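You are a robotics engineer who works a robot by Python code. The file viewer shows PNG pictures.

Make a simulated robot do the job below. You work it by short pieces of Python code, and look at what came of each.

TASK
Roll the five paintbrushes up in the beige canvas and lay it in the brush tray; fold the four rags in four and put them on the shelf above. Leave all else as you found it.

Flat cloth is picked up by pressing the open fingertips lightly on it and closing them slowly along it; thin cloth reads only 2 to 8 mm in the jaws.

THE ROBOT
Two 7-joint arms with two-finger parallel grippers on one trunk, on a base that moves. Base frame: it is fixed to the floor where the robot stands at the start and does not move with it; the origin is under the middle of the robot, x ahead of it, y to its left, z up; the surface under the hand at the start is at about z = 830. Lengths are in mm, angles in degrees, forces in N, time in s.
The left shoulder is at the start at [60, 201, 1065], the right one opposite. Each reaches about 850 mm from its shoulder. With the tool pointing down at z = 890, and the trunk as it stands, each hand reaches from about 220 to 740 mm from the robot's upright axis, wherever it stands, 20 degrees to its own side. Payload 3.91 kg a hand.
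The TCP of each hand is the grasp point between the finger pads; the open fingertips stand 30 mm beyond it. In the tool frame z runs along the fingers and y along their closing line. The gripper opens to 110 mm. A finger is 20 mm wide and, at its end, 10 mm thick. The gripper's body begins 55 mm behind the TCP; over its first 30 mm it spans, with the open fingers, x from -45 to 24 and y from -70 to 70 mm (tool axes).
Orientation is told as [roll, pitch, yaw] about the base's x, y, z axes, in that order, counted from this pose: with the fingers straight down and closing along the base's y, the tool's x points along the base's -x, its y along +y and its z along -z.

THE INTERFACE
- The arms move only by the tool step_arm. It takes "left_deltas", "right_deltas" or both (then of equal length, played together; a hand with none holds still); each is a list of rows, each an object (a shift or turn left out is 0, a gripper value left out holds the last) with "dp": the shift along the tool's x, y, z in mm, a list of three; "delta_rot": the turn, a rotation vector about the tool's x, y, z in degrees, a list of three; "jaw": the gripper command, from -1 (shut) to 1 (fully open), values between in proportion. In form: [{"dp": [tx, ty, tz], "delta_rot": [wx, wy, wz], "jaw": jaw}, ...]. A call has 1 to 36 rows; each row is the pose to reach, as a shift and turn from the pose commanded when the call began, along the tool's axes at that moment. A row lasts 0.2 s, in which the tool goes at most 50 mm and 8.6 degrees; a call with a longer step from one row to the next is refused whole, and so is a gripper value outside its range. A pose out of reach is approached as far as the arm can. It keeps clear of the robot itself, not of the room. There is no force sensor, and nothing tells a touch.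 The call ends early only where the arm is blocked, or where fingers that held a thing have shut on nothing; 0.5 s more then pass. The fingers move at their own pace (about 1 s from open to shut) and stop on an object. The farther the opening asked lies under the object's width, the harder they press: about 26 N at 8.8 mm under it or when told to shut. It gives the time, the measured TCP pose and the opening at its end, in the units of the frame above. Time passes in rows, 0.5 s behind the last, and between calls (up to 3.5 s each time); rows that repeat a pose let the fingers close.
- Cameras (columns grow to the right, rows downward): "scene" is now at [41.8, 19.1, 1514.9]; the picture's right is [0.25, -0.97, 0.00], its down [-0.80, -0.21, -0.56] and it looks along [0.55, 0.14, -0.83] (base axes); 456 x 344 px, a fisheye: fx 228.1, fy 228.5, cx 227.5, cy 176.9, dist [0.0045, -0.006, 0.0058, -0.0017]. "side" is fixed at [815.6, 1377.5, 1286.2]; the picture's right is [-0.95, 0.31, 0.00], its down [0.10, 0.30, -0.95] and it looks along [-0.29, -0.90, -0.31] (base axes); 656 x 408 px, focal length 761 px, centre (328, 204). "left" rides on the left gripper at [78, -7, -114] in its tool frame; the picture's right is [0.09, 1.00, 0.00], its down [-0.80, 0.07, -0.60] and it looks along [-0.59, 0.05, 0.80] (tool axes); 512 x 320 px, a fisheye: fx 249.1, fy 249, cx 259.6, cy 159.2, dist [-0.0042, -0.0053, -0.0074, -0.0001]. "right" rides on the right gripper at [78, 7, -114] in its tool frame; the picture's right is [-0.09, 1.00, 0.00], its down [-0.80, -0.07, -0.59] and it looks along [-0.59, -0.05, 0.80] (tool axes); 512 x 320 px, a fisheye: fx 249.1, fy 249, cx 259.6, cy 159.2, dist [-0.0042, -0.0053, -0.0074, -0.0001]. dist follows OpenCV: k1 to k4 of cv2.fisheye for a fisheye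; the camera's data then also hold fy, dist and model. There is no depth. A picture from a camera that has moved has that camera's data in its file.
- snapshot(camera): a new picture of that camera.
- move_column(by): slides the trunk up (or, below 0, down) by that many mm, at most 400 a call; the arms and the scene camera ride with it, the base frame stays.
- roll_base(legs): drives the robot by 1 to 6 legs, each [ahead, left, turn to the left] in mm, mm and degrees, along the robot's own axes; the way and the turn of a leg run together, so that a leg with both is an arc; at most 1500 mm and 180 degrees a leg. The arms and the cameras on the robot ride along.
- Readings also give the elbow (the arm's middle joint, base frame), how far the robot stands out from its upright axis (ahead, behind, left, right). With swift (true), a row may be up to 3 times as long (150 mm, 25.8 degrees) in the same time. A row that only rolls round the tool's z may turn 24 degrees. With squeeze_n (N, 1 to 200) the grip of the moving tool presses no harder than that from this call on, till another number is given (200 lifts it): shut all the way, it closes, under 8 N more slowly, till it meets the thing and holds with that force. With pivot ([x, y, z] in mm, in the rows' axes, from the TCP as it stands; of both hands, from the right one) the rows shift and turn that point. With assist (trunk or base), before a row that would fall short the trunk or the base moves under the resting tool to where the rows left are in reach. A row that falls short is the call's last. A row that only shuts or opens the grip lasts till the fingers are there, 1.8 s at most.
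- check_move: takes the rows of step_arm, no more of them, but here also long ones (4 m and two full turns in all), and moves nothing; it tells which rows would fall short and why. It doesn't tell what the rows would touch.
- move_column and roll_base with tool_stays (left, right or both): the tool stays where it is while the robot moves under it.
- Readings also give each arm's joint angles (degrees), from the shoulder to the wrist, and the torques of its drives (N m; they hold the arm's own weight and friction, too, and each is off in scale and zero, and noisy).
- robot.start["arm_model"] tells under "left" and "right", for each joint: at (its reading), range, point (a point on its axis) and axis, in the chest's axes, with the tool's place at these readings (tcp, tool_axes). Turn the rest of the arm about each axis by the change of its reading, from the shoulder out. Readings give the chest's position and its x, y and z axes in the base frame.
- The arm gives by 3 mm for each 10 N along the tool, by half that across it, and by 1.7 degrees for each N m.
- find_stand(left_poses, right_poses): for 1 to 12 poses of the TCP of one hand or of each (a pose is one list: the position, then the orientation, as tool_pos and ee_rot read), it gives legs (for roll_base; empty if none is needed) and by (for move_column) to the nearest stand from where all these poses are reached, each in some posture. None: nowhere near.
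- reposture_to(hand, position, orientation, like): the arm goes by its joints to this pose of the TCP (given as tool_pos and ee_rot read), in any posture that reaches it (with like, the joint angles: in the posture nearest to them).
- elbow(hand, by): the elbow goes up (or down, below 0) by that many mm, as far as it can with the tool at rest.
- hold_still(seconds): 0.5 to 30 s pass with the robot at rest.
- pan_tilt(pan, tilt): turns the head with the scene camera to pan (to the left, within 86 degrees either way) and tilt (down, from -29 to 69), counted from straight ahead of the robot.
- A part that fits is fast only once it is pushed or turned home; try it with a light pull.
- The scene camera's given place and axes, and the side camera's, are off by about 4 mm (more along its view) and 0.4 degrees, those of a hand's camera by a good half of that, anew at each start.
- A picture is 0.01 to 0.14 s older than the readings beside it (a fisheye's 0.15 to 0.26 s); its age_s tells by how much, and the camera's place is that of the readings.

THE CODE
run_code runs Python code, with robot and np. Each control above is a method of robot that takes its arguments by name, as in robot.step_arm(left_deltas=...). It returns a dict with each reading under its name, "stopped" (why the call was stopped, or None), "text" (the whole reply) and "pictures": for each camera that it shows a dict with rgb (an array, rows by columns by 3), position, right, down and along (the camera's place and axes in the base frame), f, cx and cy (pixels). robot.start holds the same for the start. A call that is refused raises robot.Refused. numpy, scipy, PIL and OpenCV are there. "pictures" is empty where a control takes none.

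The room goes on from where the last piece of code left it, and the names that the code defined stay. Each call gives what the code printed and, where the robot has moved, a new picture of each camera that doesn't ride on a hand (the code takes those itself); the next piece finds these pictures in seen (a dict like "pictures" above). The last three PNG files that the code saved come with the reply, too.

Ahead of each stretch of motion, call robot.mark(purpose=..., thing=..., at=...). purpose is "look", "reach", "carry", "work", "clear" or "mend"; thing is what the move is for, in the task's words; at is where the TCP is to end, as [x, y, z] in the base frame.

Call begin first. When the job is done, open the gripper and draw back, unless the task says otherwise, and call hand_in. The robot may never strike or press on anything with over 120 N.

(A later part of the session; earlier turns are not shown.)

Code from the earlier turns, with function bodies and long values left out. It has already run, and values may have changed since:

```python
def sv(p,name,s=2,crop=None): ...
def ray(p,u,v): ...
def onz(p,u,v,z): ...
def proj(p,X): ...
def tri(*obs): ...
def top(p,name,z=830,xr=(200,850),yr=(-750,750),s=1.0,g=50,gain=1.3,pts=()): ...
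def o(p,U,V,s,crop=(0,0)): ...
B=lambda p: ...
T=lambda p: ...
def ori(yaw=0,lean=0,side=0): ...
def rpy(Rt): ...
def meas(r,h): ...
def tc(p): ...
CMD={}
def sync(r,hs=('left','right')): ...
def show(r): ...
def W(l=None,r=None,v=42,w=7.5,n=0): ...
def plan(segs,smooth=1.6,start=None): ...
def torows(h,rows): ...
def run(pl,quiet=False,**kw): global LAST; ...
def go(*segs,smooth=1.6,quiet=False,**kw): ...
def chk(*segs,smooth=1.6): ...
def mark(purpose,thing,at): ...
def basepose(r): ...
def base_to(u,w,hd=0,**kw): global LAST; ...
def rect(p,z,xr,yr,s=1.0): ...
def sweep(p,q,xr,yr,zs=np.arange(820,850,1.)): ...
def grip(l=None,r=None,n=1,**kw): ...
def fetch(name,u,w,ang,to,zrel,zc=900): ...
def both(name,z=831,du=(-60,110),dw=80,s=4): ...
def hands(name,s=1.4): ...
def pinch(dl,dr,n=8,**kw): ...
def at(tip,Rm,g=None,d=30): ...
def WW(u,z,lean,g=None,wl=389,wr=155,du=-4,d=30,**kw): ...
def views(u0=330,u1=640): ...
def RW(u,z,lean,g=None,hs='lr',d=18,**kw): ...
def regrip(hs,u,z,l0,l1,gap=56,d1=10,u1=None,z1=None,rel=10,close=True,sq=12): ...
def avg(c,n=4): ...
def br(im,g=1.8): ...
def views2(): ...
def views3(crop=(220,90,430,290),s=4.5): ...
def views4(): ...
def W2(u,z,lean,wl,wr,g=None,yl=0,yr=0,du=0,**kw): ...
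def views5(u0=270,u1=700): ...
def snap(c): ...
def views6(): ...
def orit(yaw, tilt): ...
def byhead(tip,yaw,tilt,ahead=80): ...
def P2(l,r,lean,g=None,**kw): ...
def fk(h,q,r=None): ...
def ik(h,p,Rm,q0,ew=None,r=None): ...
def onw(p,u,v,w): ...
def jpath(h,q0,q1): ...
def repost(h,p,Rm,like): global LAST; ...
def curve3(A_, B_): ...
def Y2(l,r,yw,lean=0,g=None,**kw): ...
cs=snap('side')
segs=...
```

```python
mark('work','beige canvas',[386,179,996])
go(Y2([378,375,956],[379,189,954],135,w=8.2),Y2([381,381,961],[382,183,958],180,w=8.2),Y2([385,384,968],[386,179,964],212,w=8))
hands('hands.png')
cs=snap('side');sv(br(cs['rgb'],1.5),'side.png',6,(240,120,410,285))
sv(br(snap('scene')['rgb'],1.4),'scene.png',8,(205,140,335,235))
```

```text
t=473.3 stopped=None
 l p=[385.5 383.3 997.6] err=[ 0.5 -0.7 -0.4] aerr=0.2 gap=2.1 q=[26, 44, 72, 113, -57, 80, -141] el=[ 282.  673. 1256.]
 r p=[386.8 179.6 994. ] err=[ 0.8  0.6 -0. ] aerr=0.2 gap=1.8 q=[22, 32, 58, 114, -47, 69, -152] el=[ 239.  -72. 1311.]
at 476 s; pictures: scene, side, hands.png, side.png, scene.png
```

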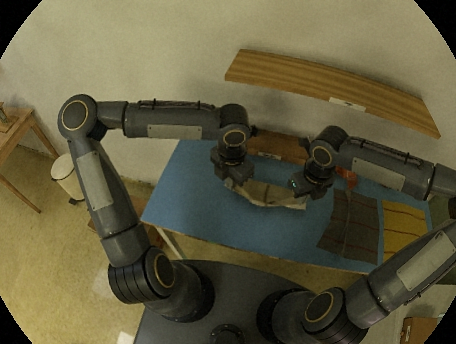

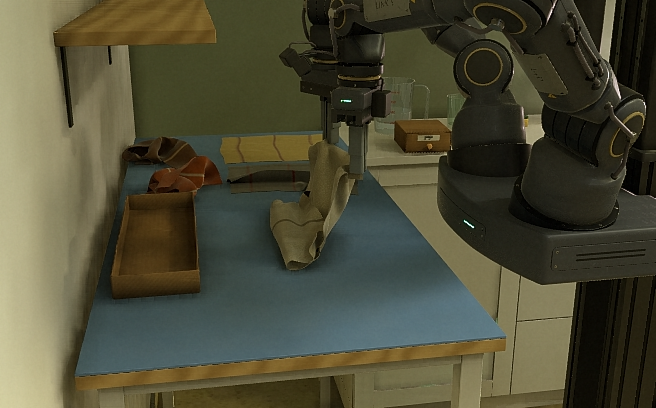

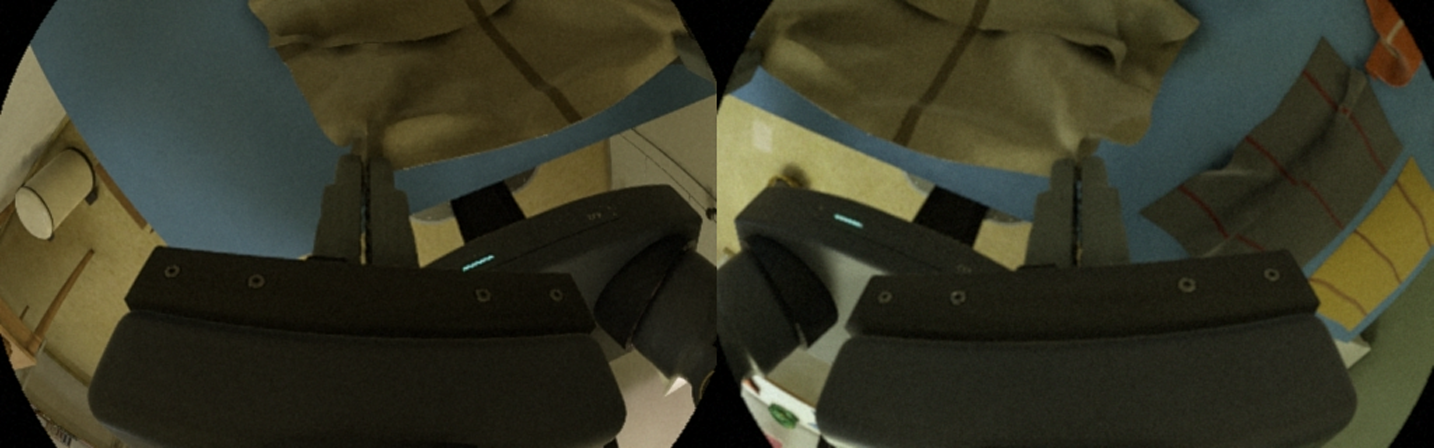

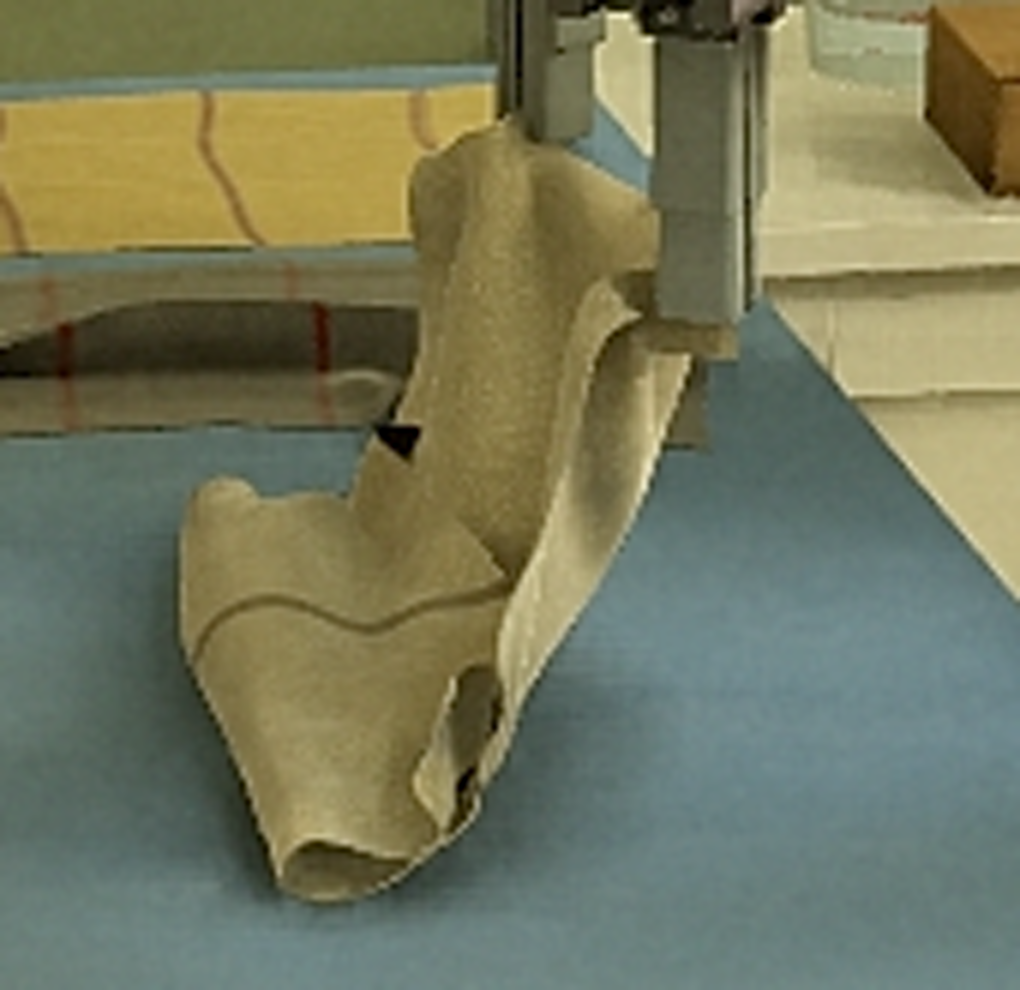

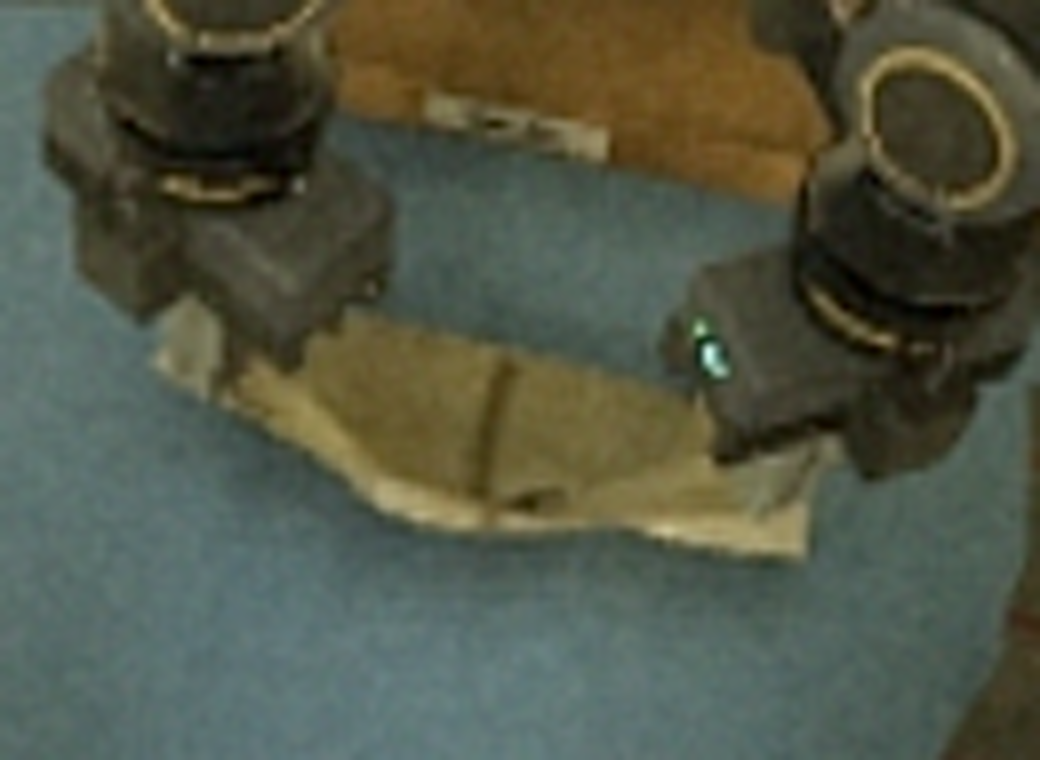

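```python
for U,V in((198,665),(225,615),(270,598),(320,612),(375,630),(430,607),(505,588)):print(onw(*o(cs,U,V,6,(240,120)),275).round(1))
mark('work','beige canvas',[406,178,1024])
go(Y2([405,385,996],[406,178,992],210,v=7))
hands('hands.png')
cs=snap('side');sv(br(cs['rgb'],1.5),'side.png',6,(230,110,400,285))
sv(br(snap('scene')['rgb'],1.4),'scene.png',8,(205,140,335,235))
```

```text
[504.2 275.  842.3]
[496.3 275.  856.5]
[483.6 275.  860.7]
[469.6 275.  855.6]
[454.1 275.  849.2]
[438.4 275.  855. ]
[416.9 275.  859.2]
t=478.3 stopped=None
 l p=[ 404.6  384.4 1025.4] err=[-0.4 -0.6 -0.6] aerr=0.3 gap=2.1 q=[25, 43, 73, 107, -55, 84, -143] el=[ 279.  669. 1264.]
 r p=[ 406.2  178.3 1021.6] err=[ 0.2  0.3 -0.4] aerr=0.2 gap=1.8 q=[22, 32, 58, 108, -45, 74, -154] el=[ 236.  -71. 1314.]
at 479 s; pictures: scene, side, hands.png, side.png, scene.png
```

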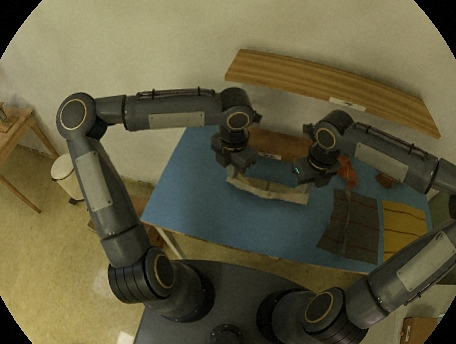

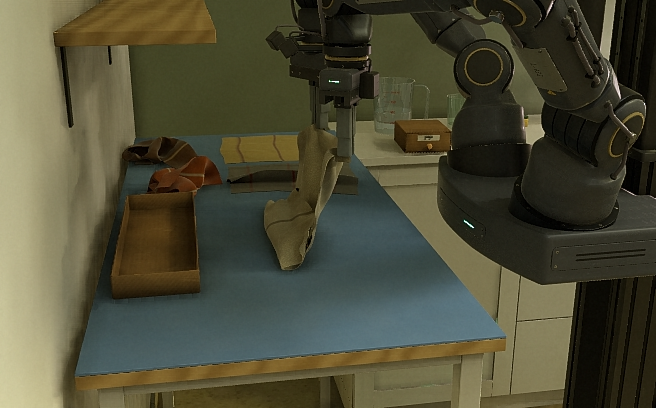

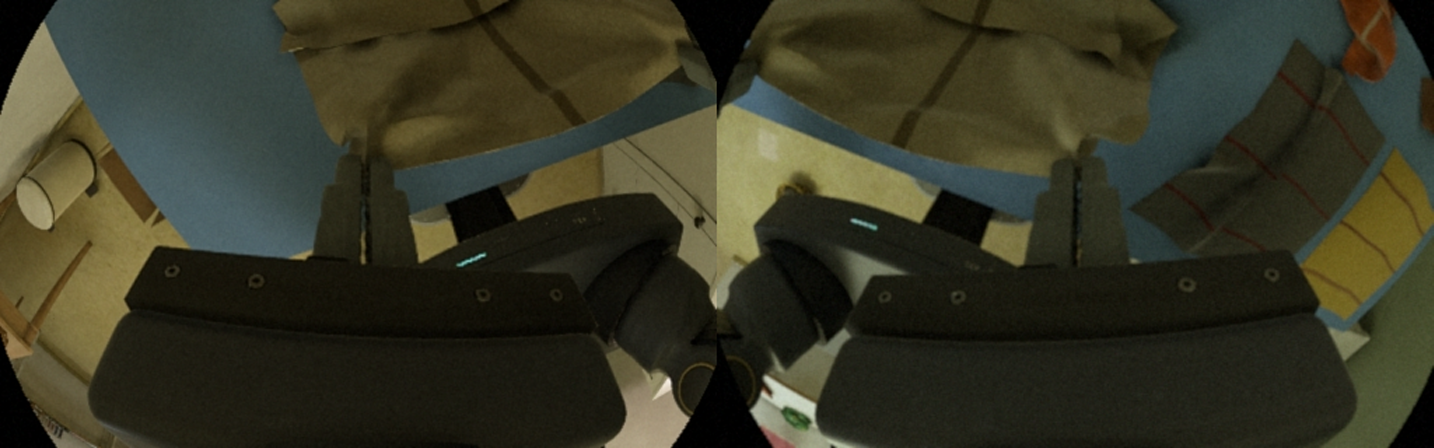

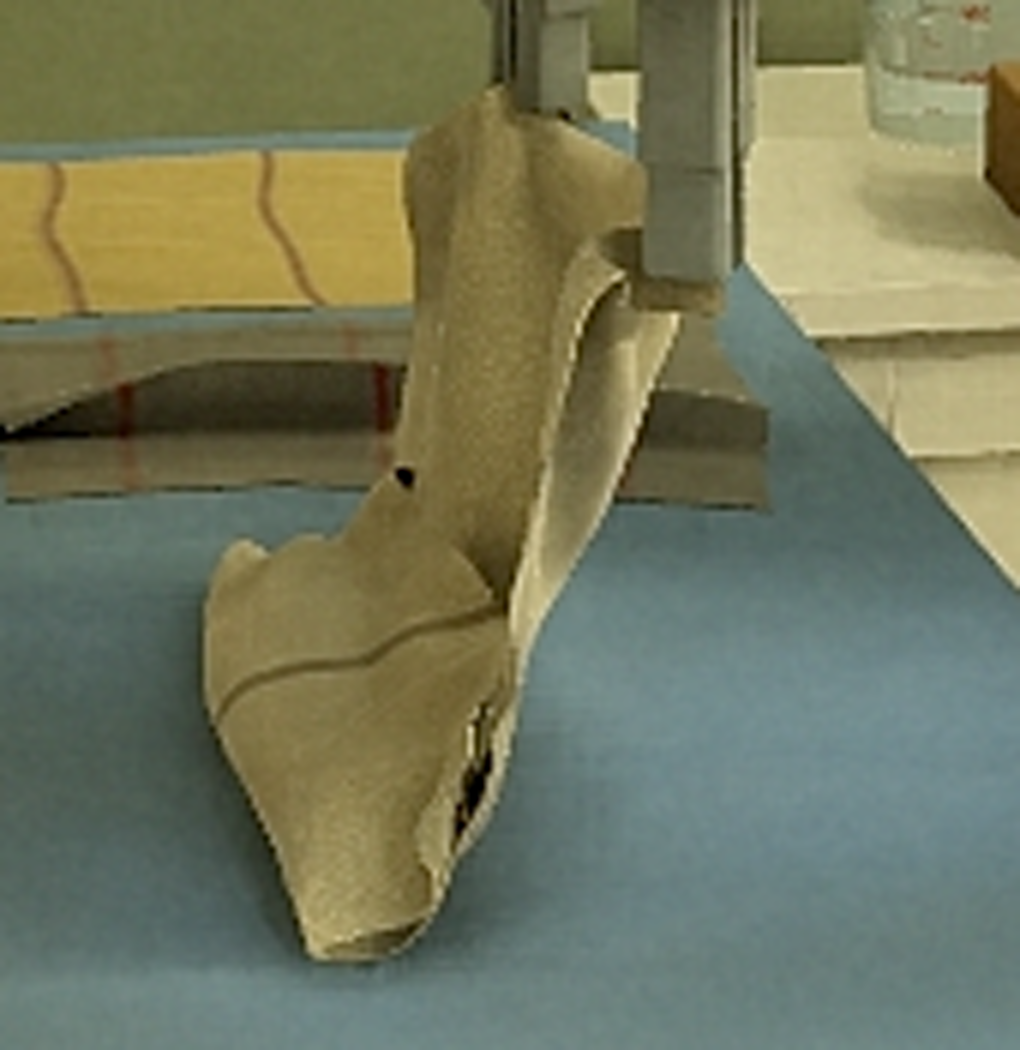

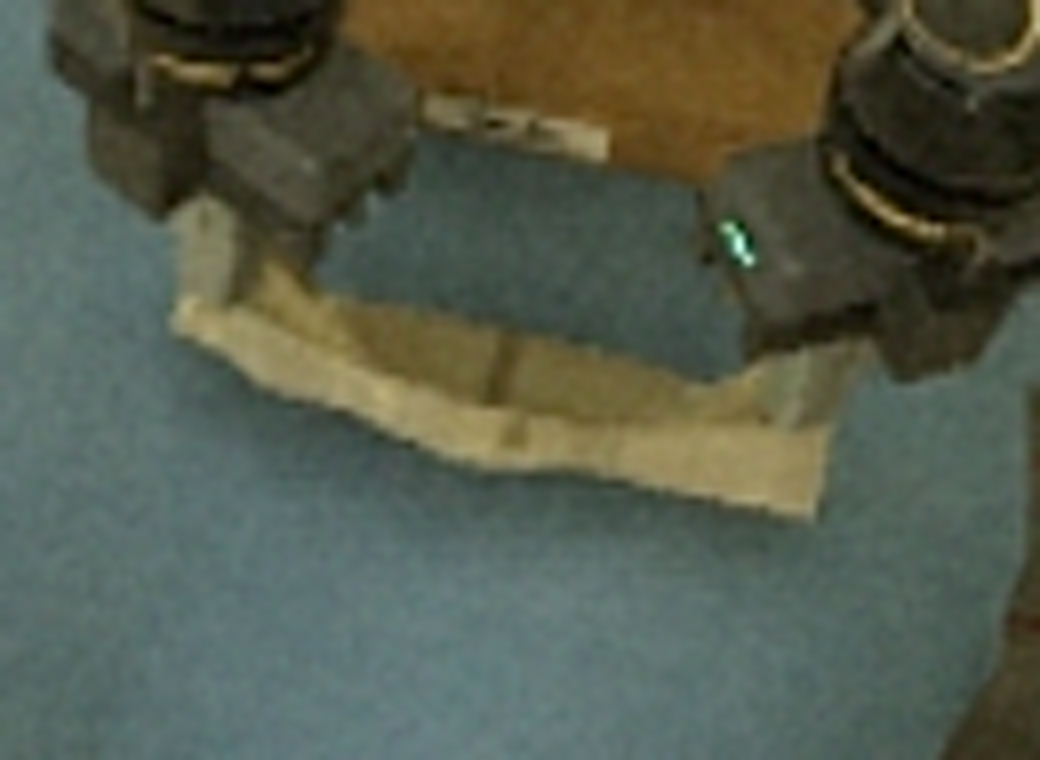

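```python
for U,V in((218,720),(245,685),(290,667),(370,657),(425,630),(503,608)):print(onw(*o(cs,U,V,6,(230,110)),275).round(1))
for U,V in((312,958),(345,960),(400,952),(440,905),(490,810),(520,690)):print('edge',onw(*o(cs,U,V,6,(230,110)),418).round(1))
sv(br(cs['rgb'],1.7),'side.png',12,(255,195,335,280))
sv(np.hstack([br(snap('left')['rgb'],1.8)[0:130,170:512],br(snap('right')['rgb'],1.8)[0:130,0:342]]),'hands.png',2.4)
```

```text
[515.3 275.  844.5]
[507.5 275.  854.4]
[494.8 275.  858.8]
[472.3 275.  860.3]
[456.7 275.  867.2]
[434.6 275.  872.3]
edge [508.5 418.  832.5]
edge [500.2 418.  831.3]
edge [486.2 418.  832.3]
edge [475.9 418.  844.2]
edge [463.  418.  868.9]
edge [455.3 418.  900.2]
at 479 s; pictures: side.png, hands.png
```

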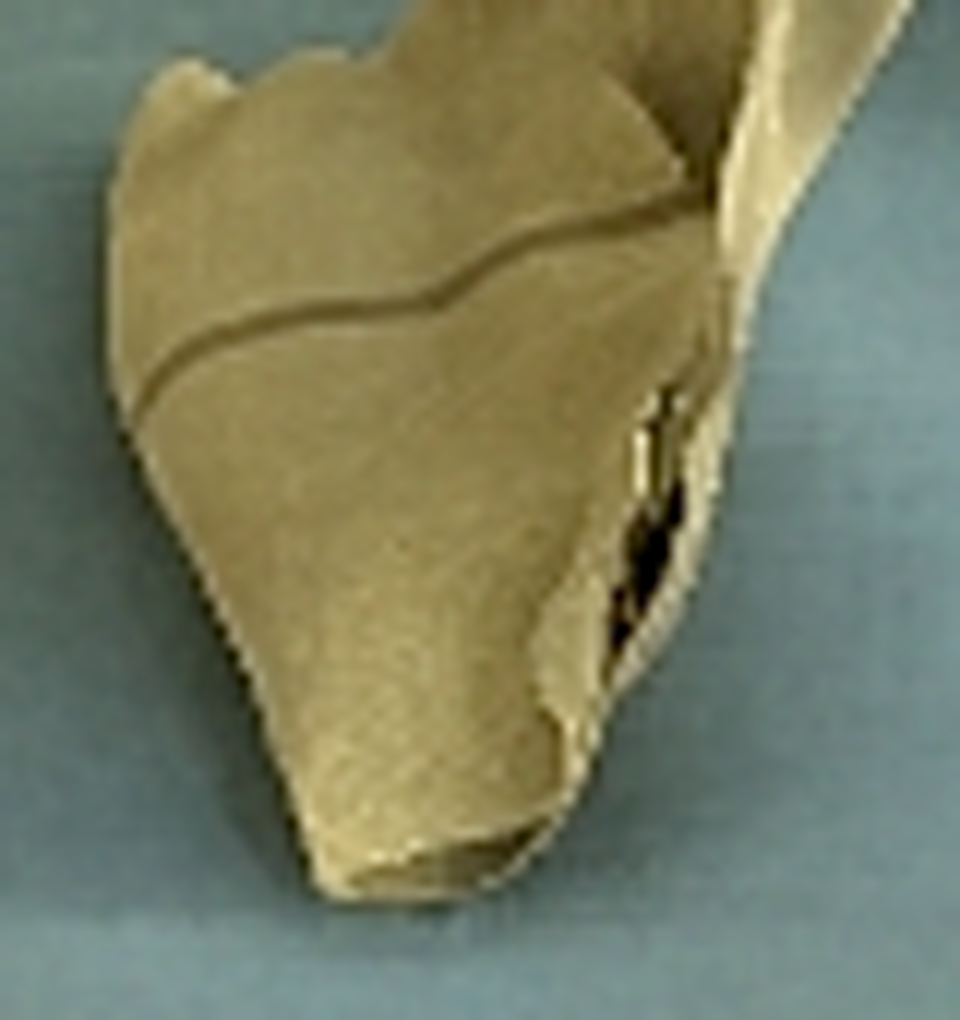

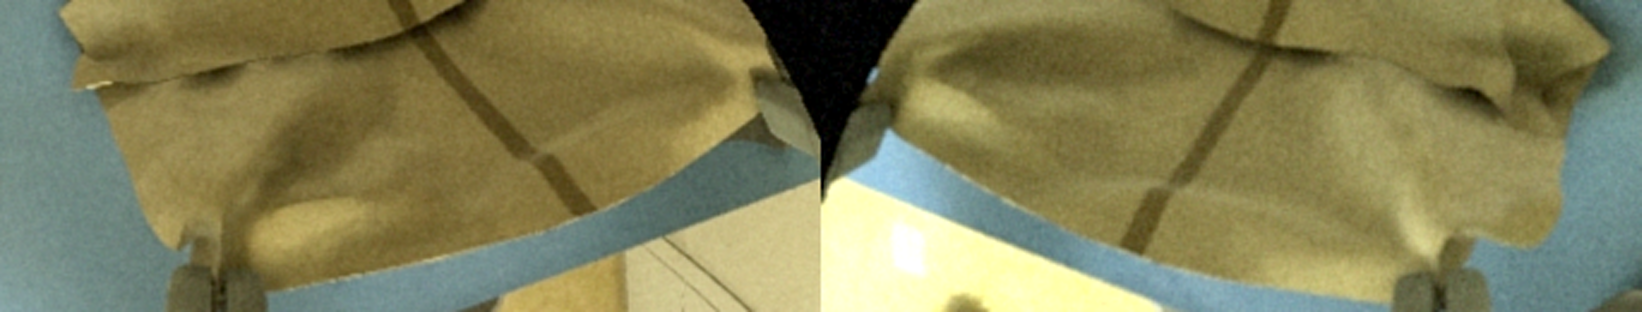

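```python
mark('work','beige canvas',[420,178,1052])
go(Y2([420,385,1023],[421,178,1019],210,v=7))
cs=snap('side');sv(br(cs['rgb'],1.6),'side.png',8,(235,150,365,285))
sv(np.hstack([br(snap('left')['rgb'],1.8)[0:130,170:512],br(snap('right')['rgb'],1.8)[0:130,0:342]]),'hands.png',2.4)
sv(br(snap('scene')['rgb'],1.4),'scene.png',8,(205,130,335,225))
```

```text
t=480.3 stopped=None
 l p=[ 420.   384.2 1053. ] err=[ 0.  -0.8 -0. ] aerr=0.3 gap=2.1 q=[23, 42, 73, 101, -53, 88, -146] el=[ 278.  663. 1269.]
 r p=[ 421.6  178.3 1048.8] err=[ 0.6  0.3 -0.2] aerr=0.2 gap=1.8 q=[21, 31, 59, 103, -43, 79, -157] el=[ 237.  -67. 1316.]
at 481 s; pictures: scene, side, side.png, hands.png, scene.png
```

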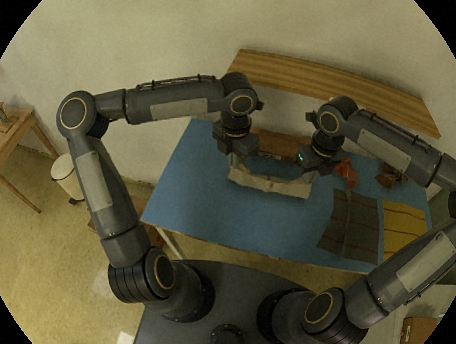

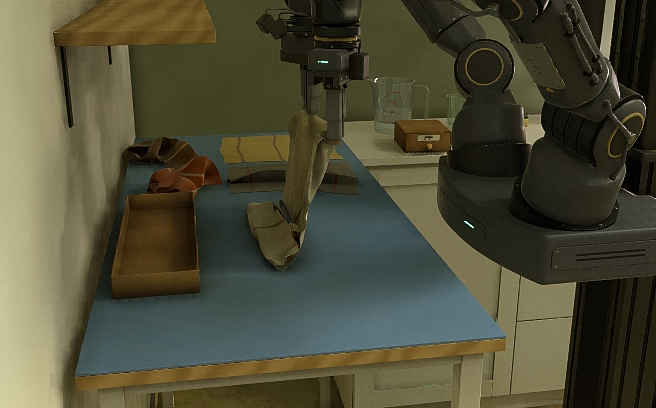

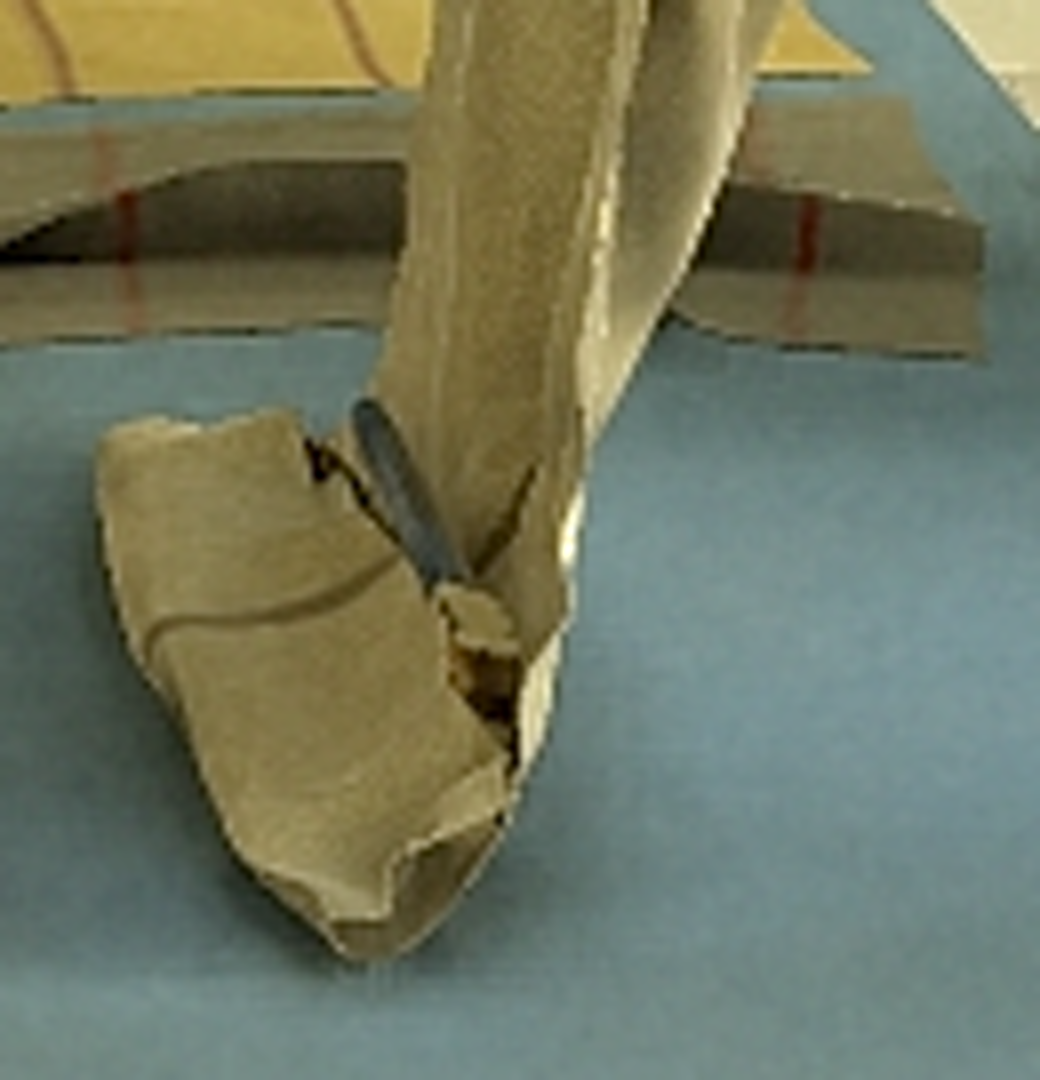

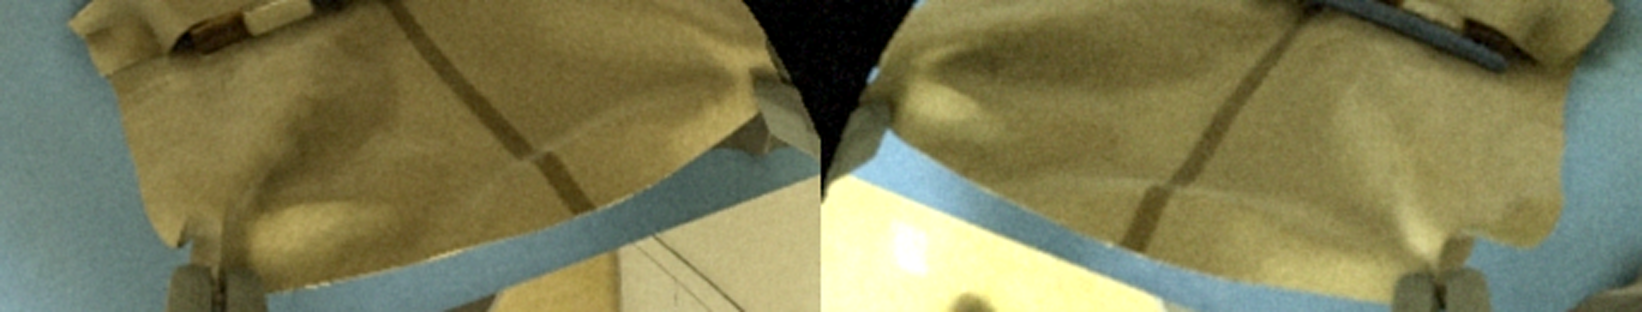

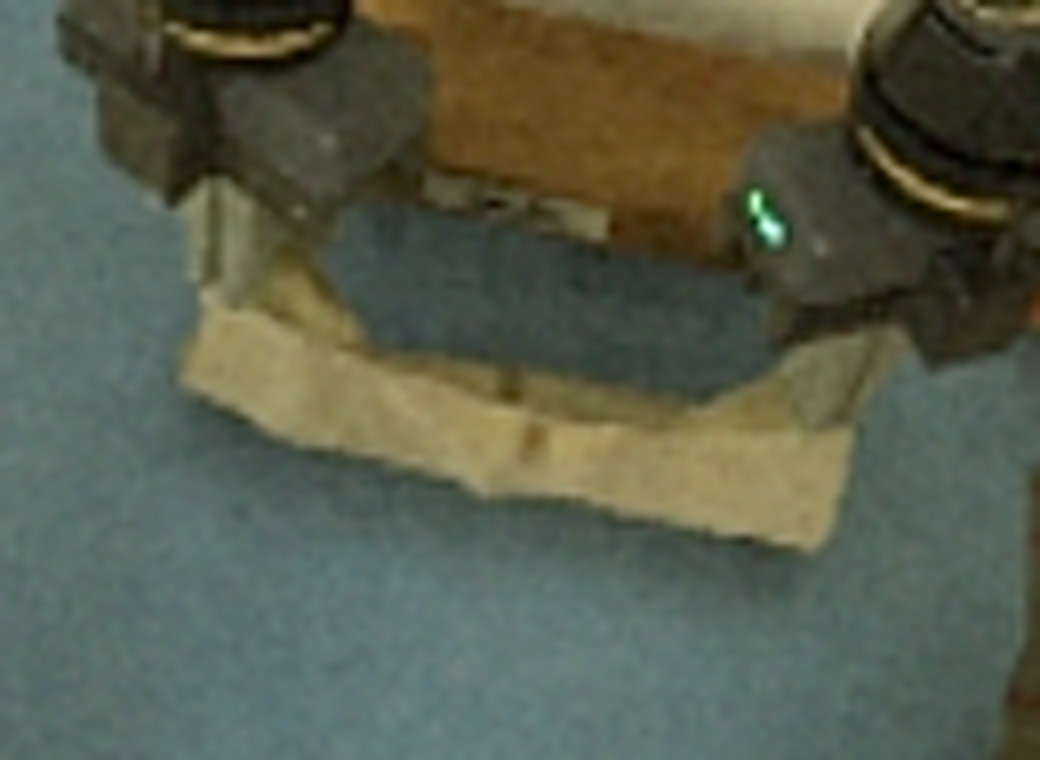

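```python
cl=snap('left');cr=snap('right');SC=(235,150)
print('blue tail',tri(o(cs,366,408,8,SC),o(cr,1497-821,64,2.4,(0,0))))
print('blue ferrule end',tri(o(cs,490,648,8,SC),o(cl,247,22,2.4,(170,0))))
for U,V in((150,645),(165,628),(250,618),(330,600),(392,567),(480,565),(530,470)):print(onw(*o(cs,U,V,8,SC),275).round(1))
for U,V in((240,860),(330,935),(370,960),(420,935),(500,820),(385,915),(390,860),(500,762)):print('edge',onw(*o(cs,U,V,8,SC),415).round(1))
for U,V in((100,450),(130,425),(290,412),(370,390)):print('r edge',onw(*o(cs,U,V,8,SC),140).round(1))
sv(np.hstack([br(cl['rgb'],1.8)[0:60,180:350],br(cr['rgb'],1.8)[0:60,170:340]]),'hands.png',5)
```

```text
blue tail (array([476.1, 174.7, 860.9]), [[0.8, -0.0], [0.6, -0.9]])
blue ferrule end (array([475.7, 342.5, 864.5]), [[-0.5, 0.1], [0.2, 0.6]])
[536.4 275.  844.9]
[533.1 275.  848.5]
[515.4 275.  849.5]
[498.5 275.  852.3]
[485.3 275.  858.7]
[466.7 275.  857.9]
[455.9 275.  878.2]
edge [533.3 415.  853. ]
edge [516.7 415.  836.5]
edge [509.3 415.  830.8]
edge [499.7 415.  835.1]
edge [484.2 415.  857.2]
edge [506.3 415.  839.7]
edge [505.1 415.  850.8]
edge [484.  415.  868.9]
r edge [534.4 140.  843.2]
r edge [527.4 140.  848.8]
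r edge [490.6 140.  849.7]
r edge [471.9 140.  853.9]
at 481 s; pictures: hands.png
```

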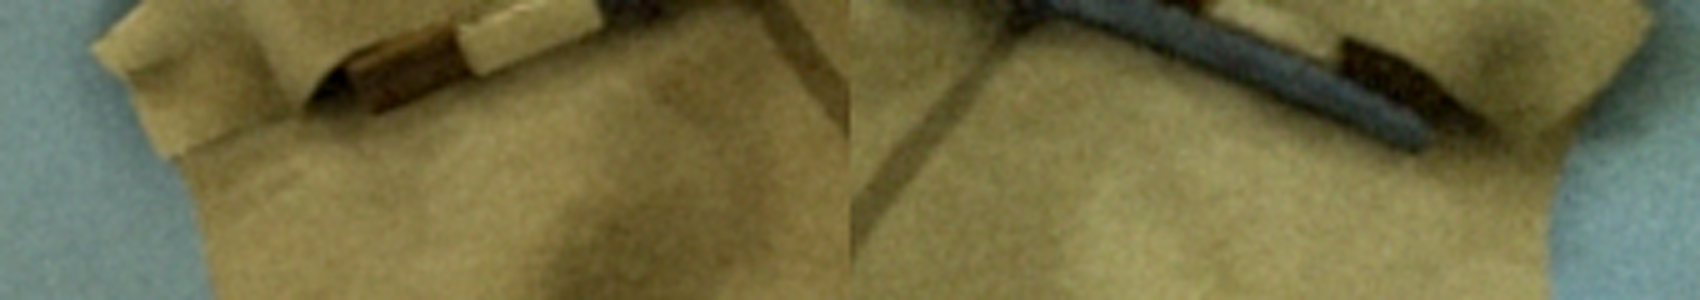

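```python
mark('mend','beige canvas',[294,179,864])
go(Y2([388,385,972],[390,178,968],205,v=14),Y2([338,385,915],[341,179,912],190,v=18),Y2([300,385.5,862],[304,179,862],180,v=16),Y2([291,385.5,835],[294,179,835],180,v=10))
cs=snap('side');sv(br(cs['rgb'],1.6),'side.png',5,(225,170,445,290))
top(snap('scene'),'top.png',845,(250,600),(80,480),3,50)
```

```text
t=484.7 stopped=None
 l p=[291.3 385.3 864.3] err=[ 0.3 -0.2 -0.7] aerr=0.2 gap=2.1 q=[19, 51, 52, 136, -78, 58, -84] el=[ 317.  646. 1236.]
 r p=[294.5 179.4 864.4] err=[ 0.5  0.4 -0.6] aerr=0.2 gap=1.8 q=[10, 40, 36, 137, -72, 44, -91] el=[ 285.  -35. 1296.]
at 485 s; pictures: scene, side, side.png, top.png
```

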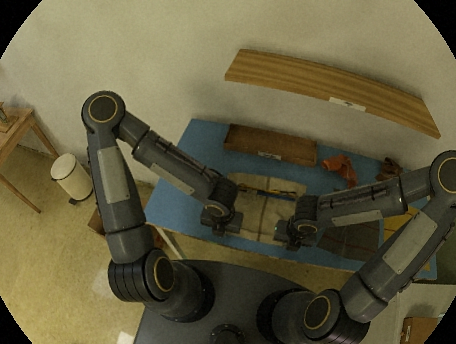

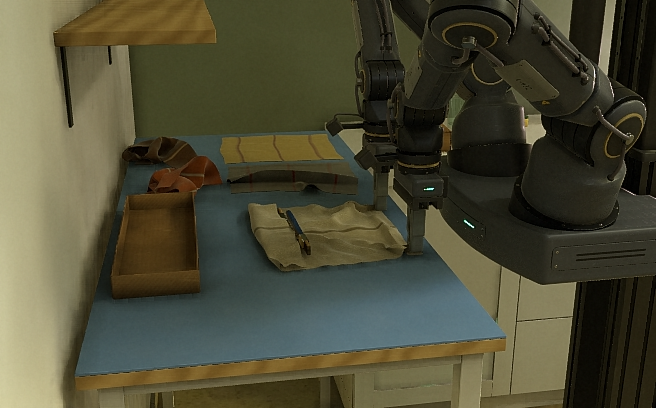

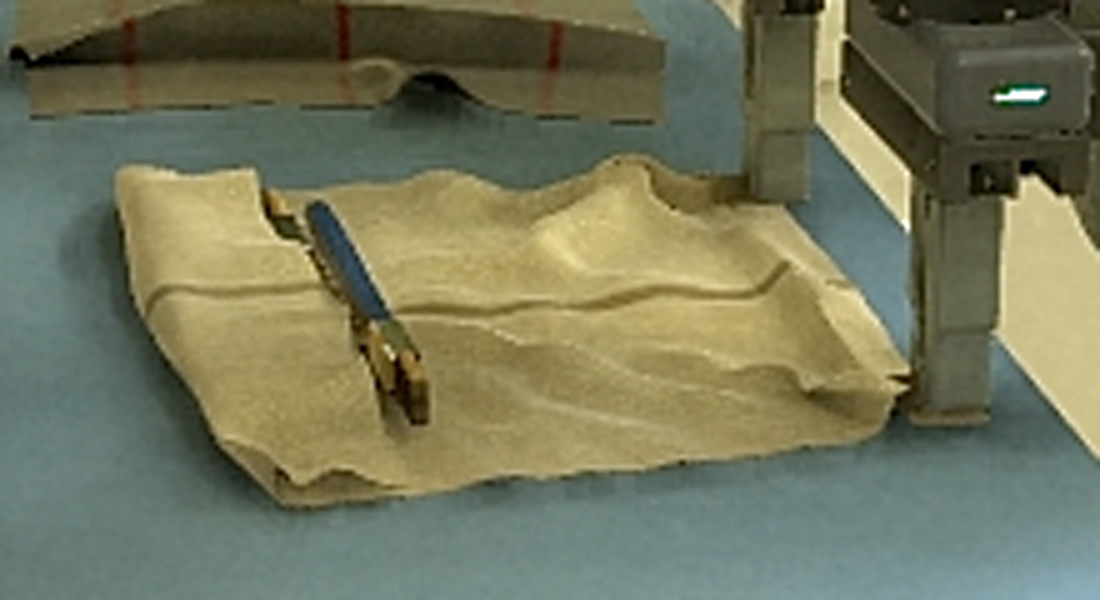

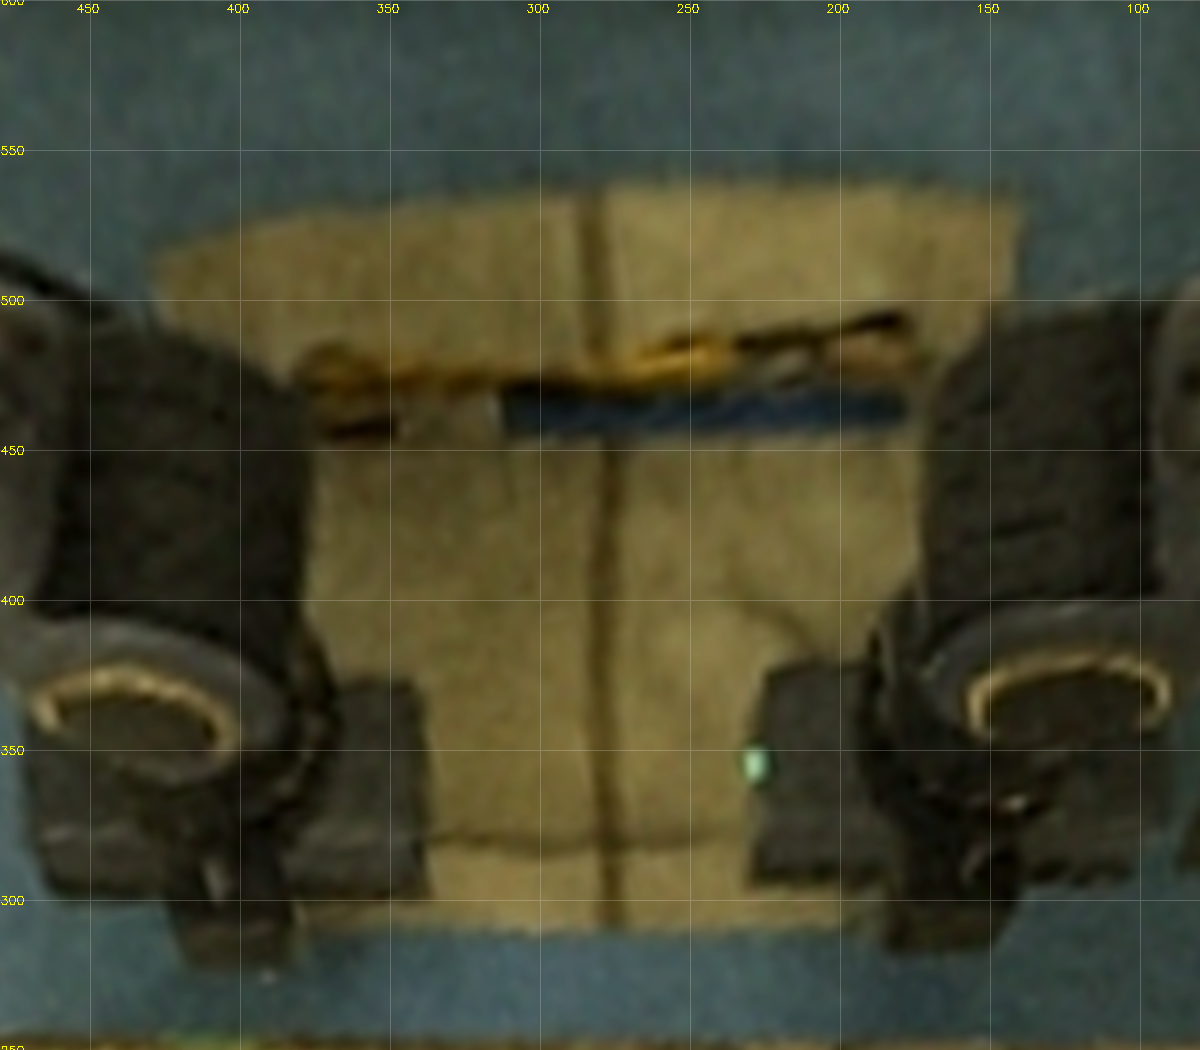

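```python
mark('mend','beige canvas',[487,274,895])
go(W(r=([294,179,861],ori(180),0),v=5),W(r=([294,163,861],ori(180),34),n=4),quiet=True)
go(W(r=([305,168,900],ori(180),38),v=20),W(r=([440,255,910],ori(180),38),v=36),W(r=([487,274,895],ori(180),38),v=20))
cr=snap('right');sv(br(cr['rgb'],1.5),'r.png',2)
top(cr,'top.png',848,(420,560),(170,380),5,20,gain=1.6)
sv(br(snap('side')['rgb'],1.6),'side.png',5,(225,170,445,290))
```

```text
t=488.8 stopped=None
 l p=[291.6 385.4 864.4] err=[ 0.6 -0.1 -0.6] aerr=0.2 gap=2.1 q=[19, 51, 52, 136, -78, 58, -84] el=[ 315.  647. 1236.]
 r p=[487.7 274.6 894.6] err=[ 0.7  0.6 -0.4] aerr=0.1 gap=38.2 q=[2, 58, 39, 91, -58, 65, -117] el=[ 358.   21. 1231.]
at 489 s; pictures: scene, side, r.png, top.png, side.png
```

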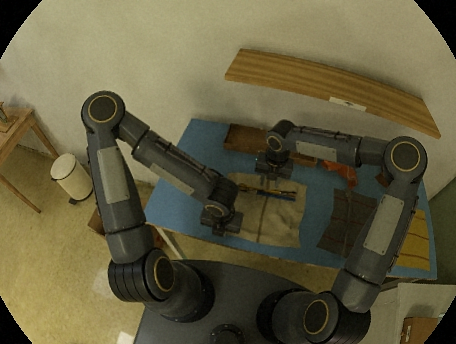

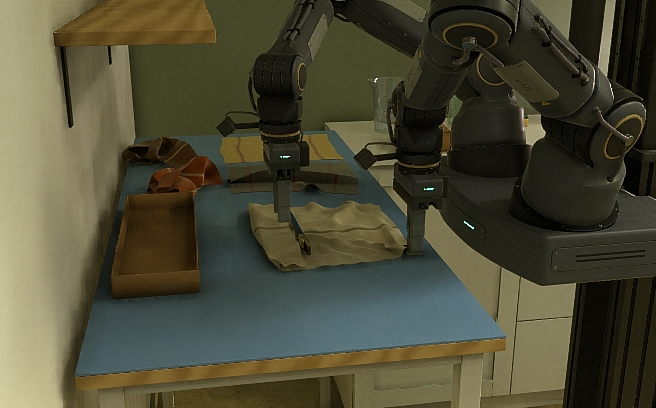

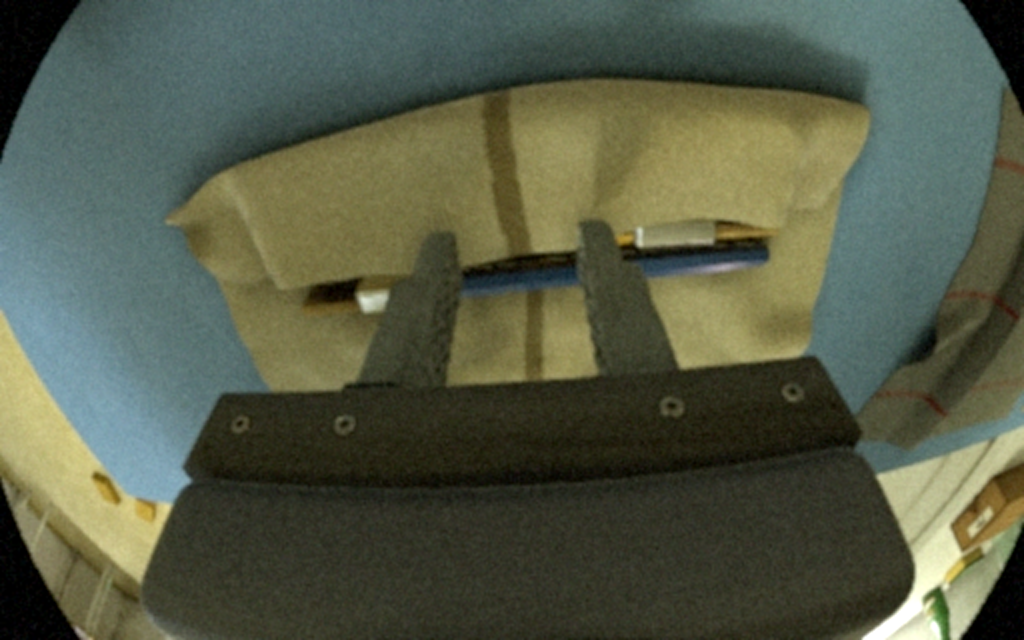

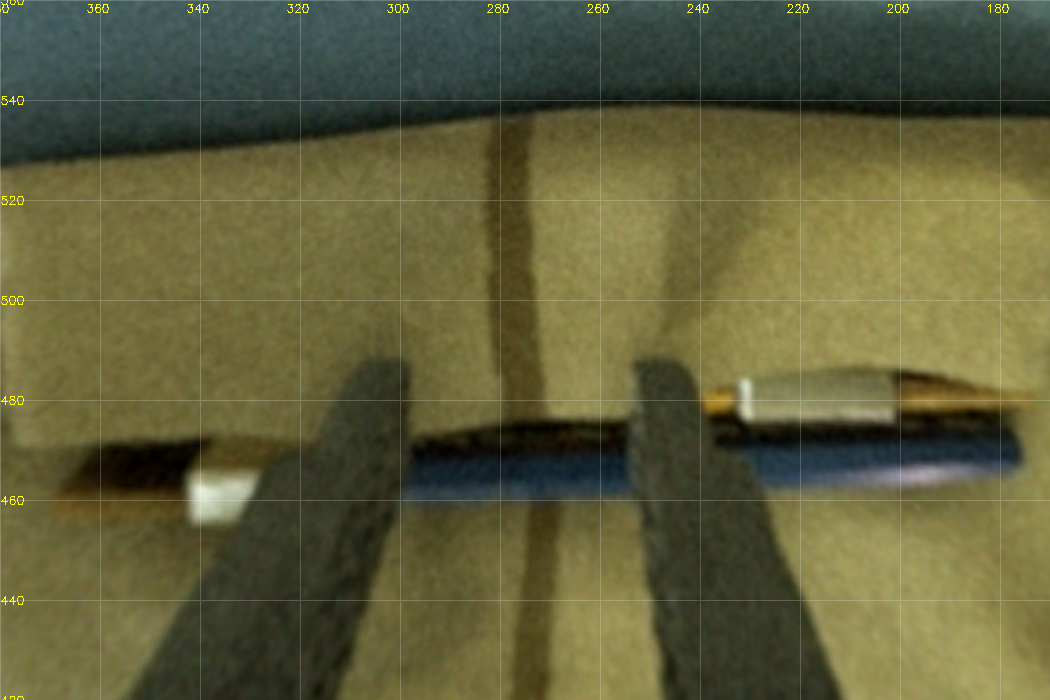

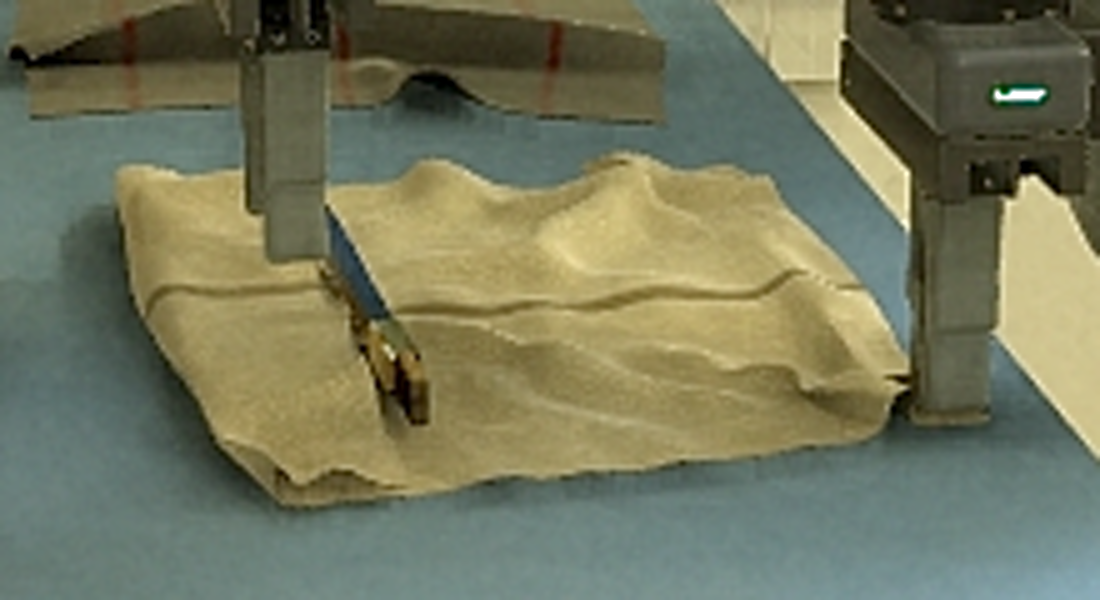

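```python
mark('mend','beige canvas',[485,274,875])
go(W(r=([485,273.5,882],ori(180),38),v=8),W(r=([485,273.5,875],ori(180),38),v=4))
cr=snap('right');sv(br(cr['rgb'],1.5),'r.png',2)
sv(br(snap('side')['rgb'],1.6),'side.png',8,(235,180,345,280))
```

```text
t=490.2 stopped=None
 l p=[291.5 385.4 864.4] err=[ 0.5 -0.1 -0.6] aerr=0.2 gap=2.1 q=[19, 51, 52, 136, -78, 58, -84] el=[ 315.  647. 1236.]
 r p=[485.8 274.  875.9] err=[0.8 0.5 0.9] aerr=0.2 gap=38.2 q=[2, 59, 38, 92, -60, 63, -116] el=[ 363.   22. 1223.]
at 490 s; pictures: scene, side, r.png, side.png
```

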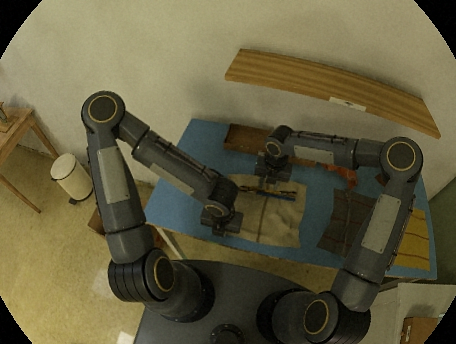

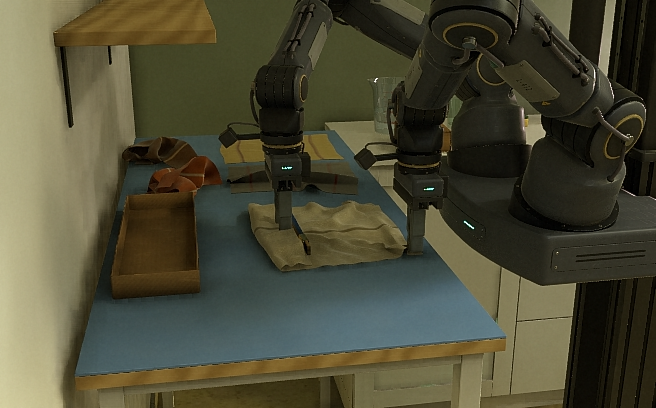

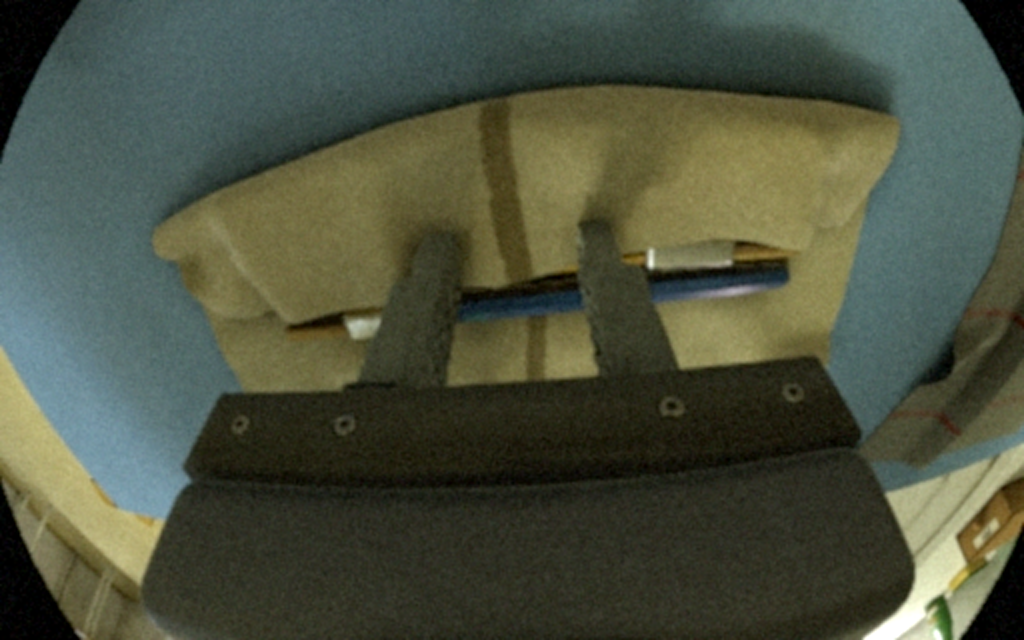

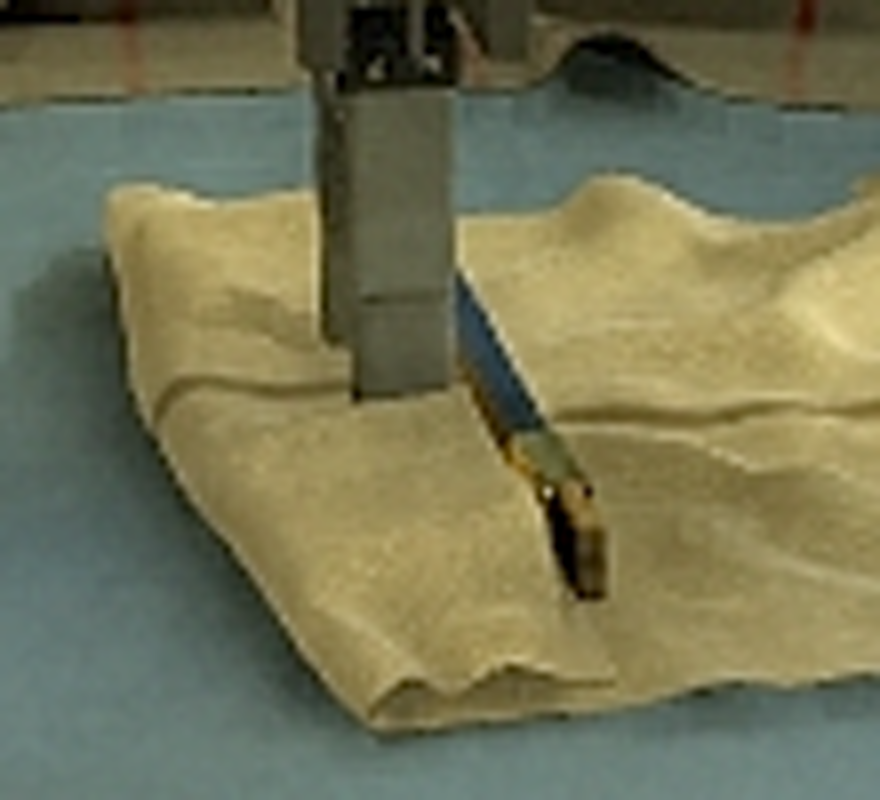

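```python
pinch(None,[0,-3,0.5])
cr=snap('right');sv(br(cr['rgb'],1.5),'r.png',2)
sv(br(snap('side')['rgb'],1.6),'side.png',8,(235,180,345,280))
```

```text
t=499.1 stopped=None
 l p=[291.6 385.5 864.4] err=[ 0.6  0.  -0.6] aerr=0.2 gap=2.1 q=[19, 51, 52, 136, -78, 58, -84] el=[ 315.  647. 1236.]
 r p=[485.8 271.5 875.8] err=[0.8 1.  0.3] aerr=0.4 gap=1.8 q=[2, 59, 38, 92, -60, 63, -116] el=[ 361.   21. 1224.]
at 499 s; pictures: scene, side, r.png, side.png
```

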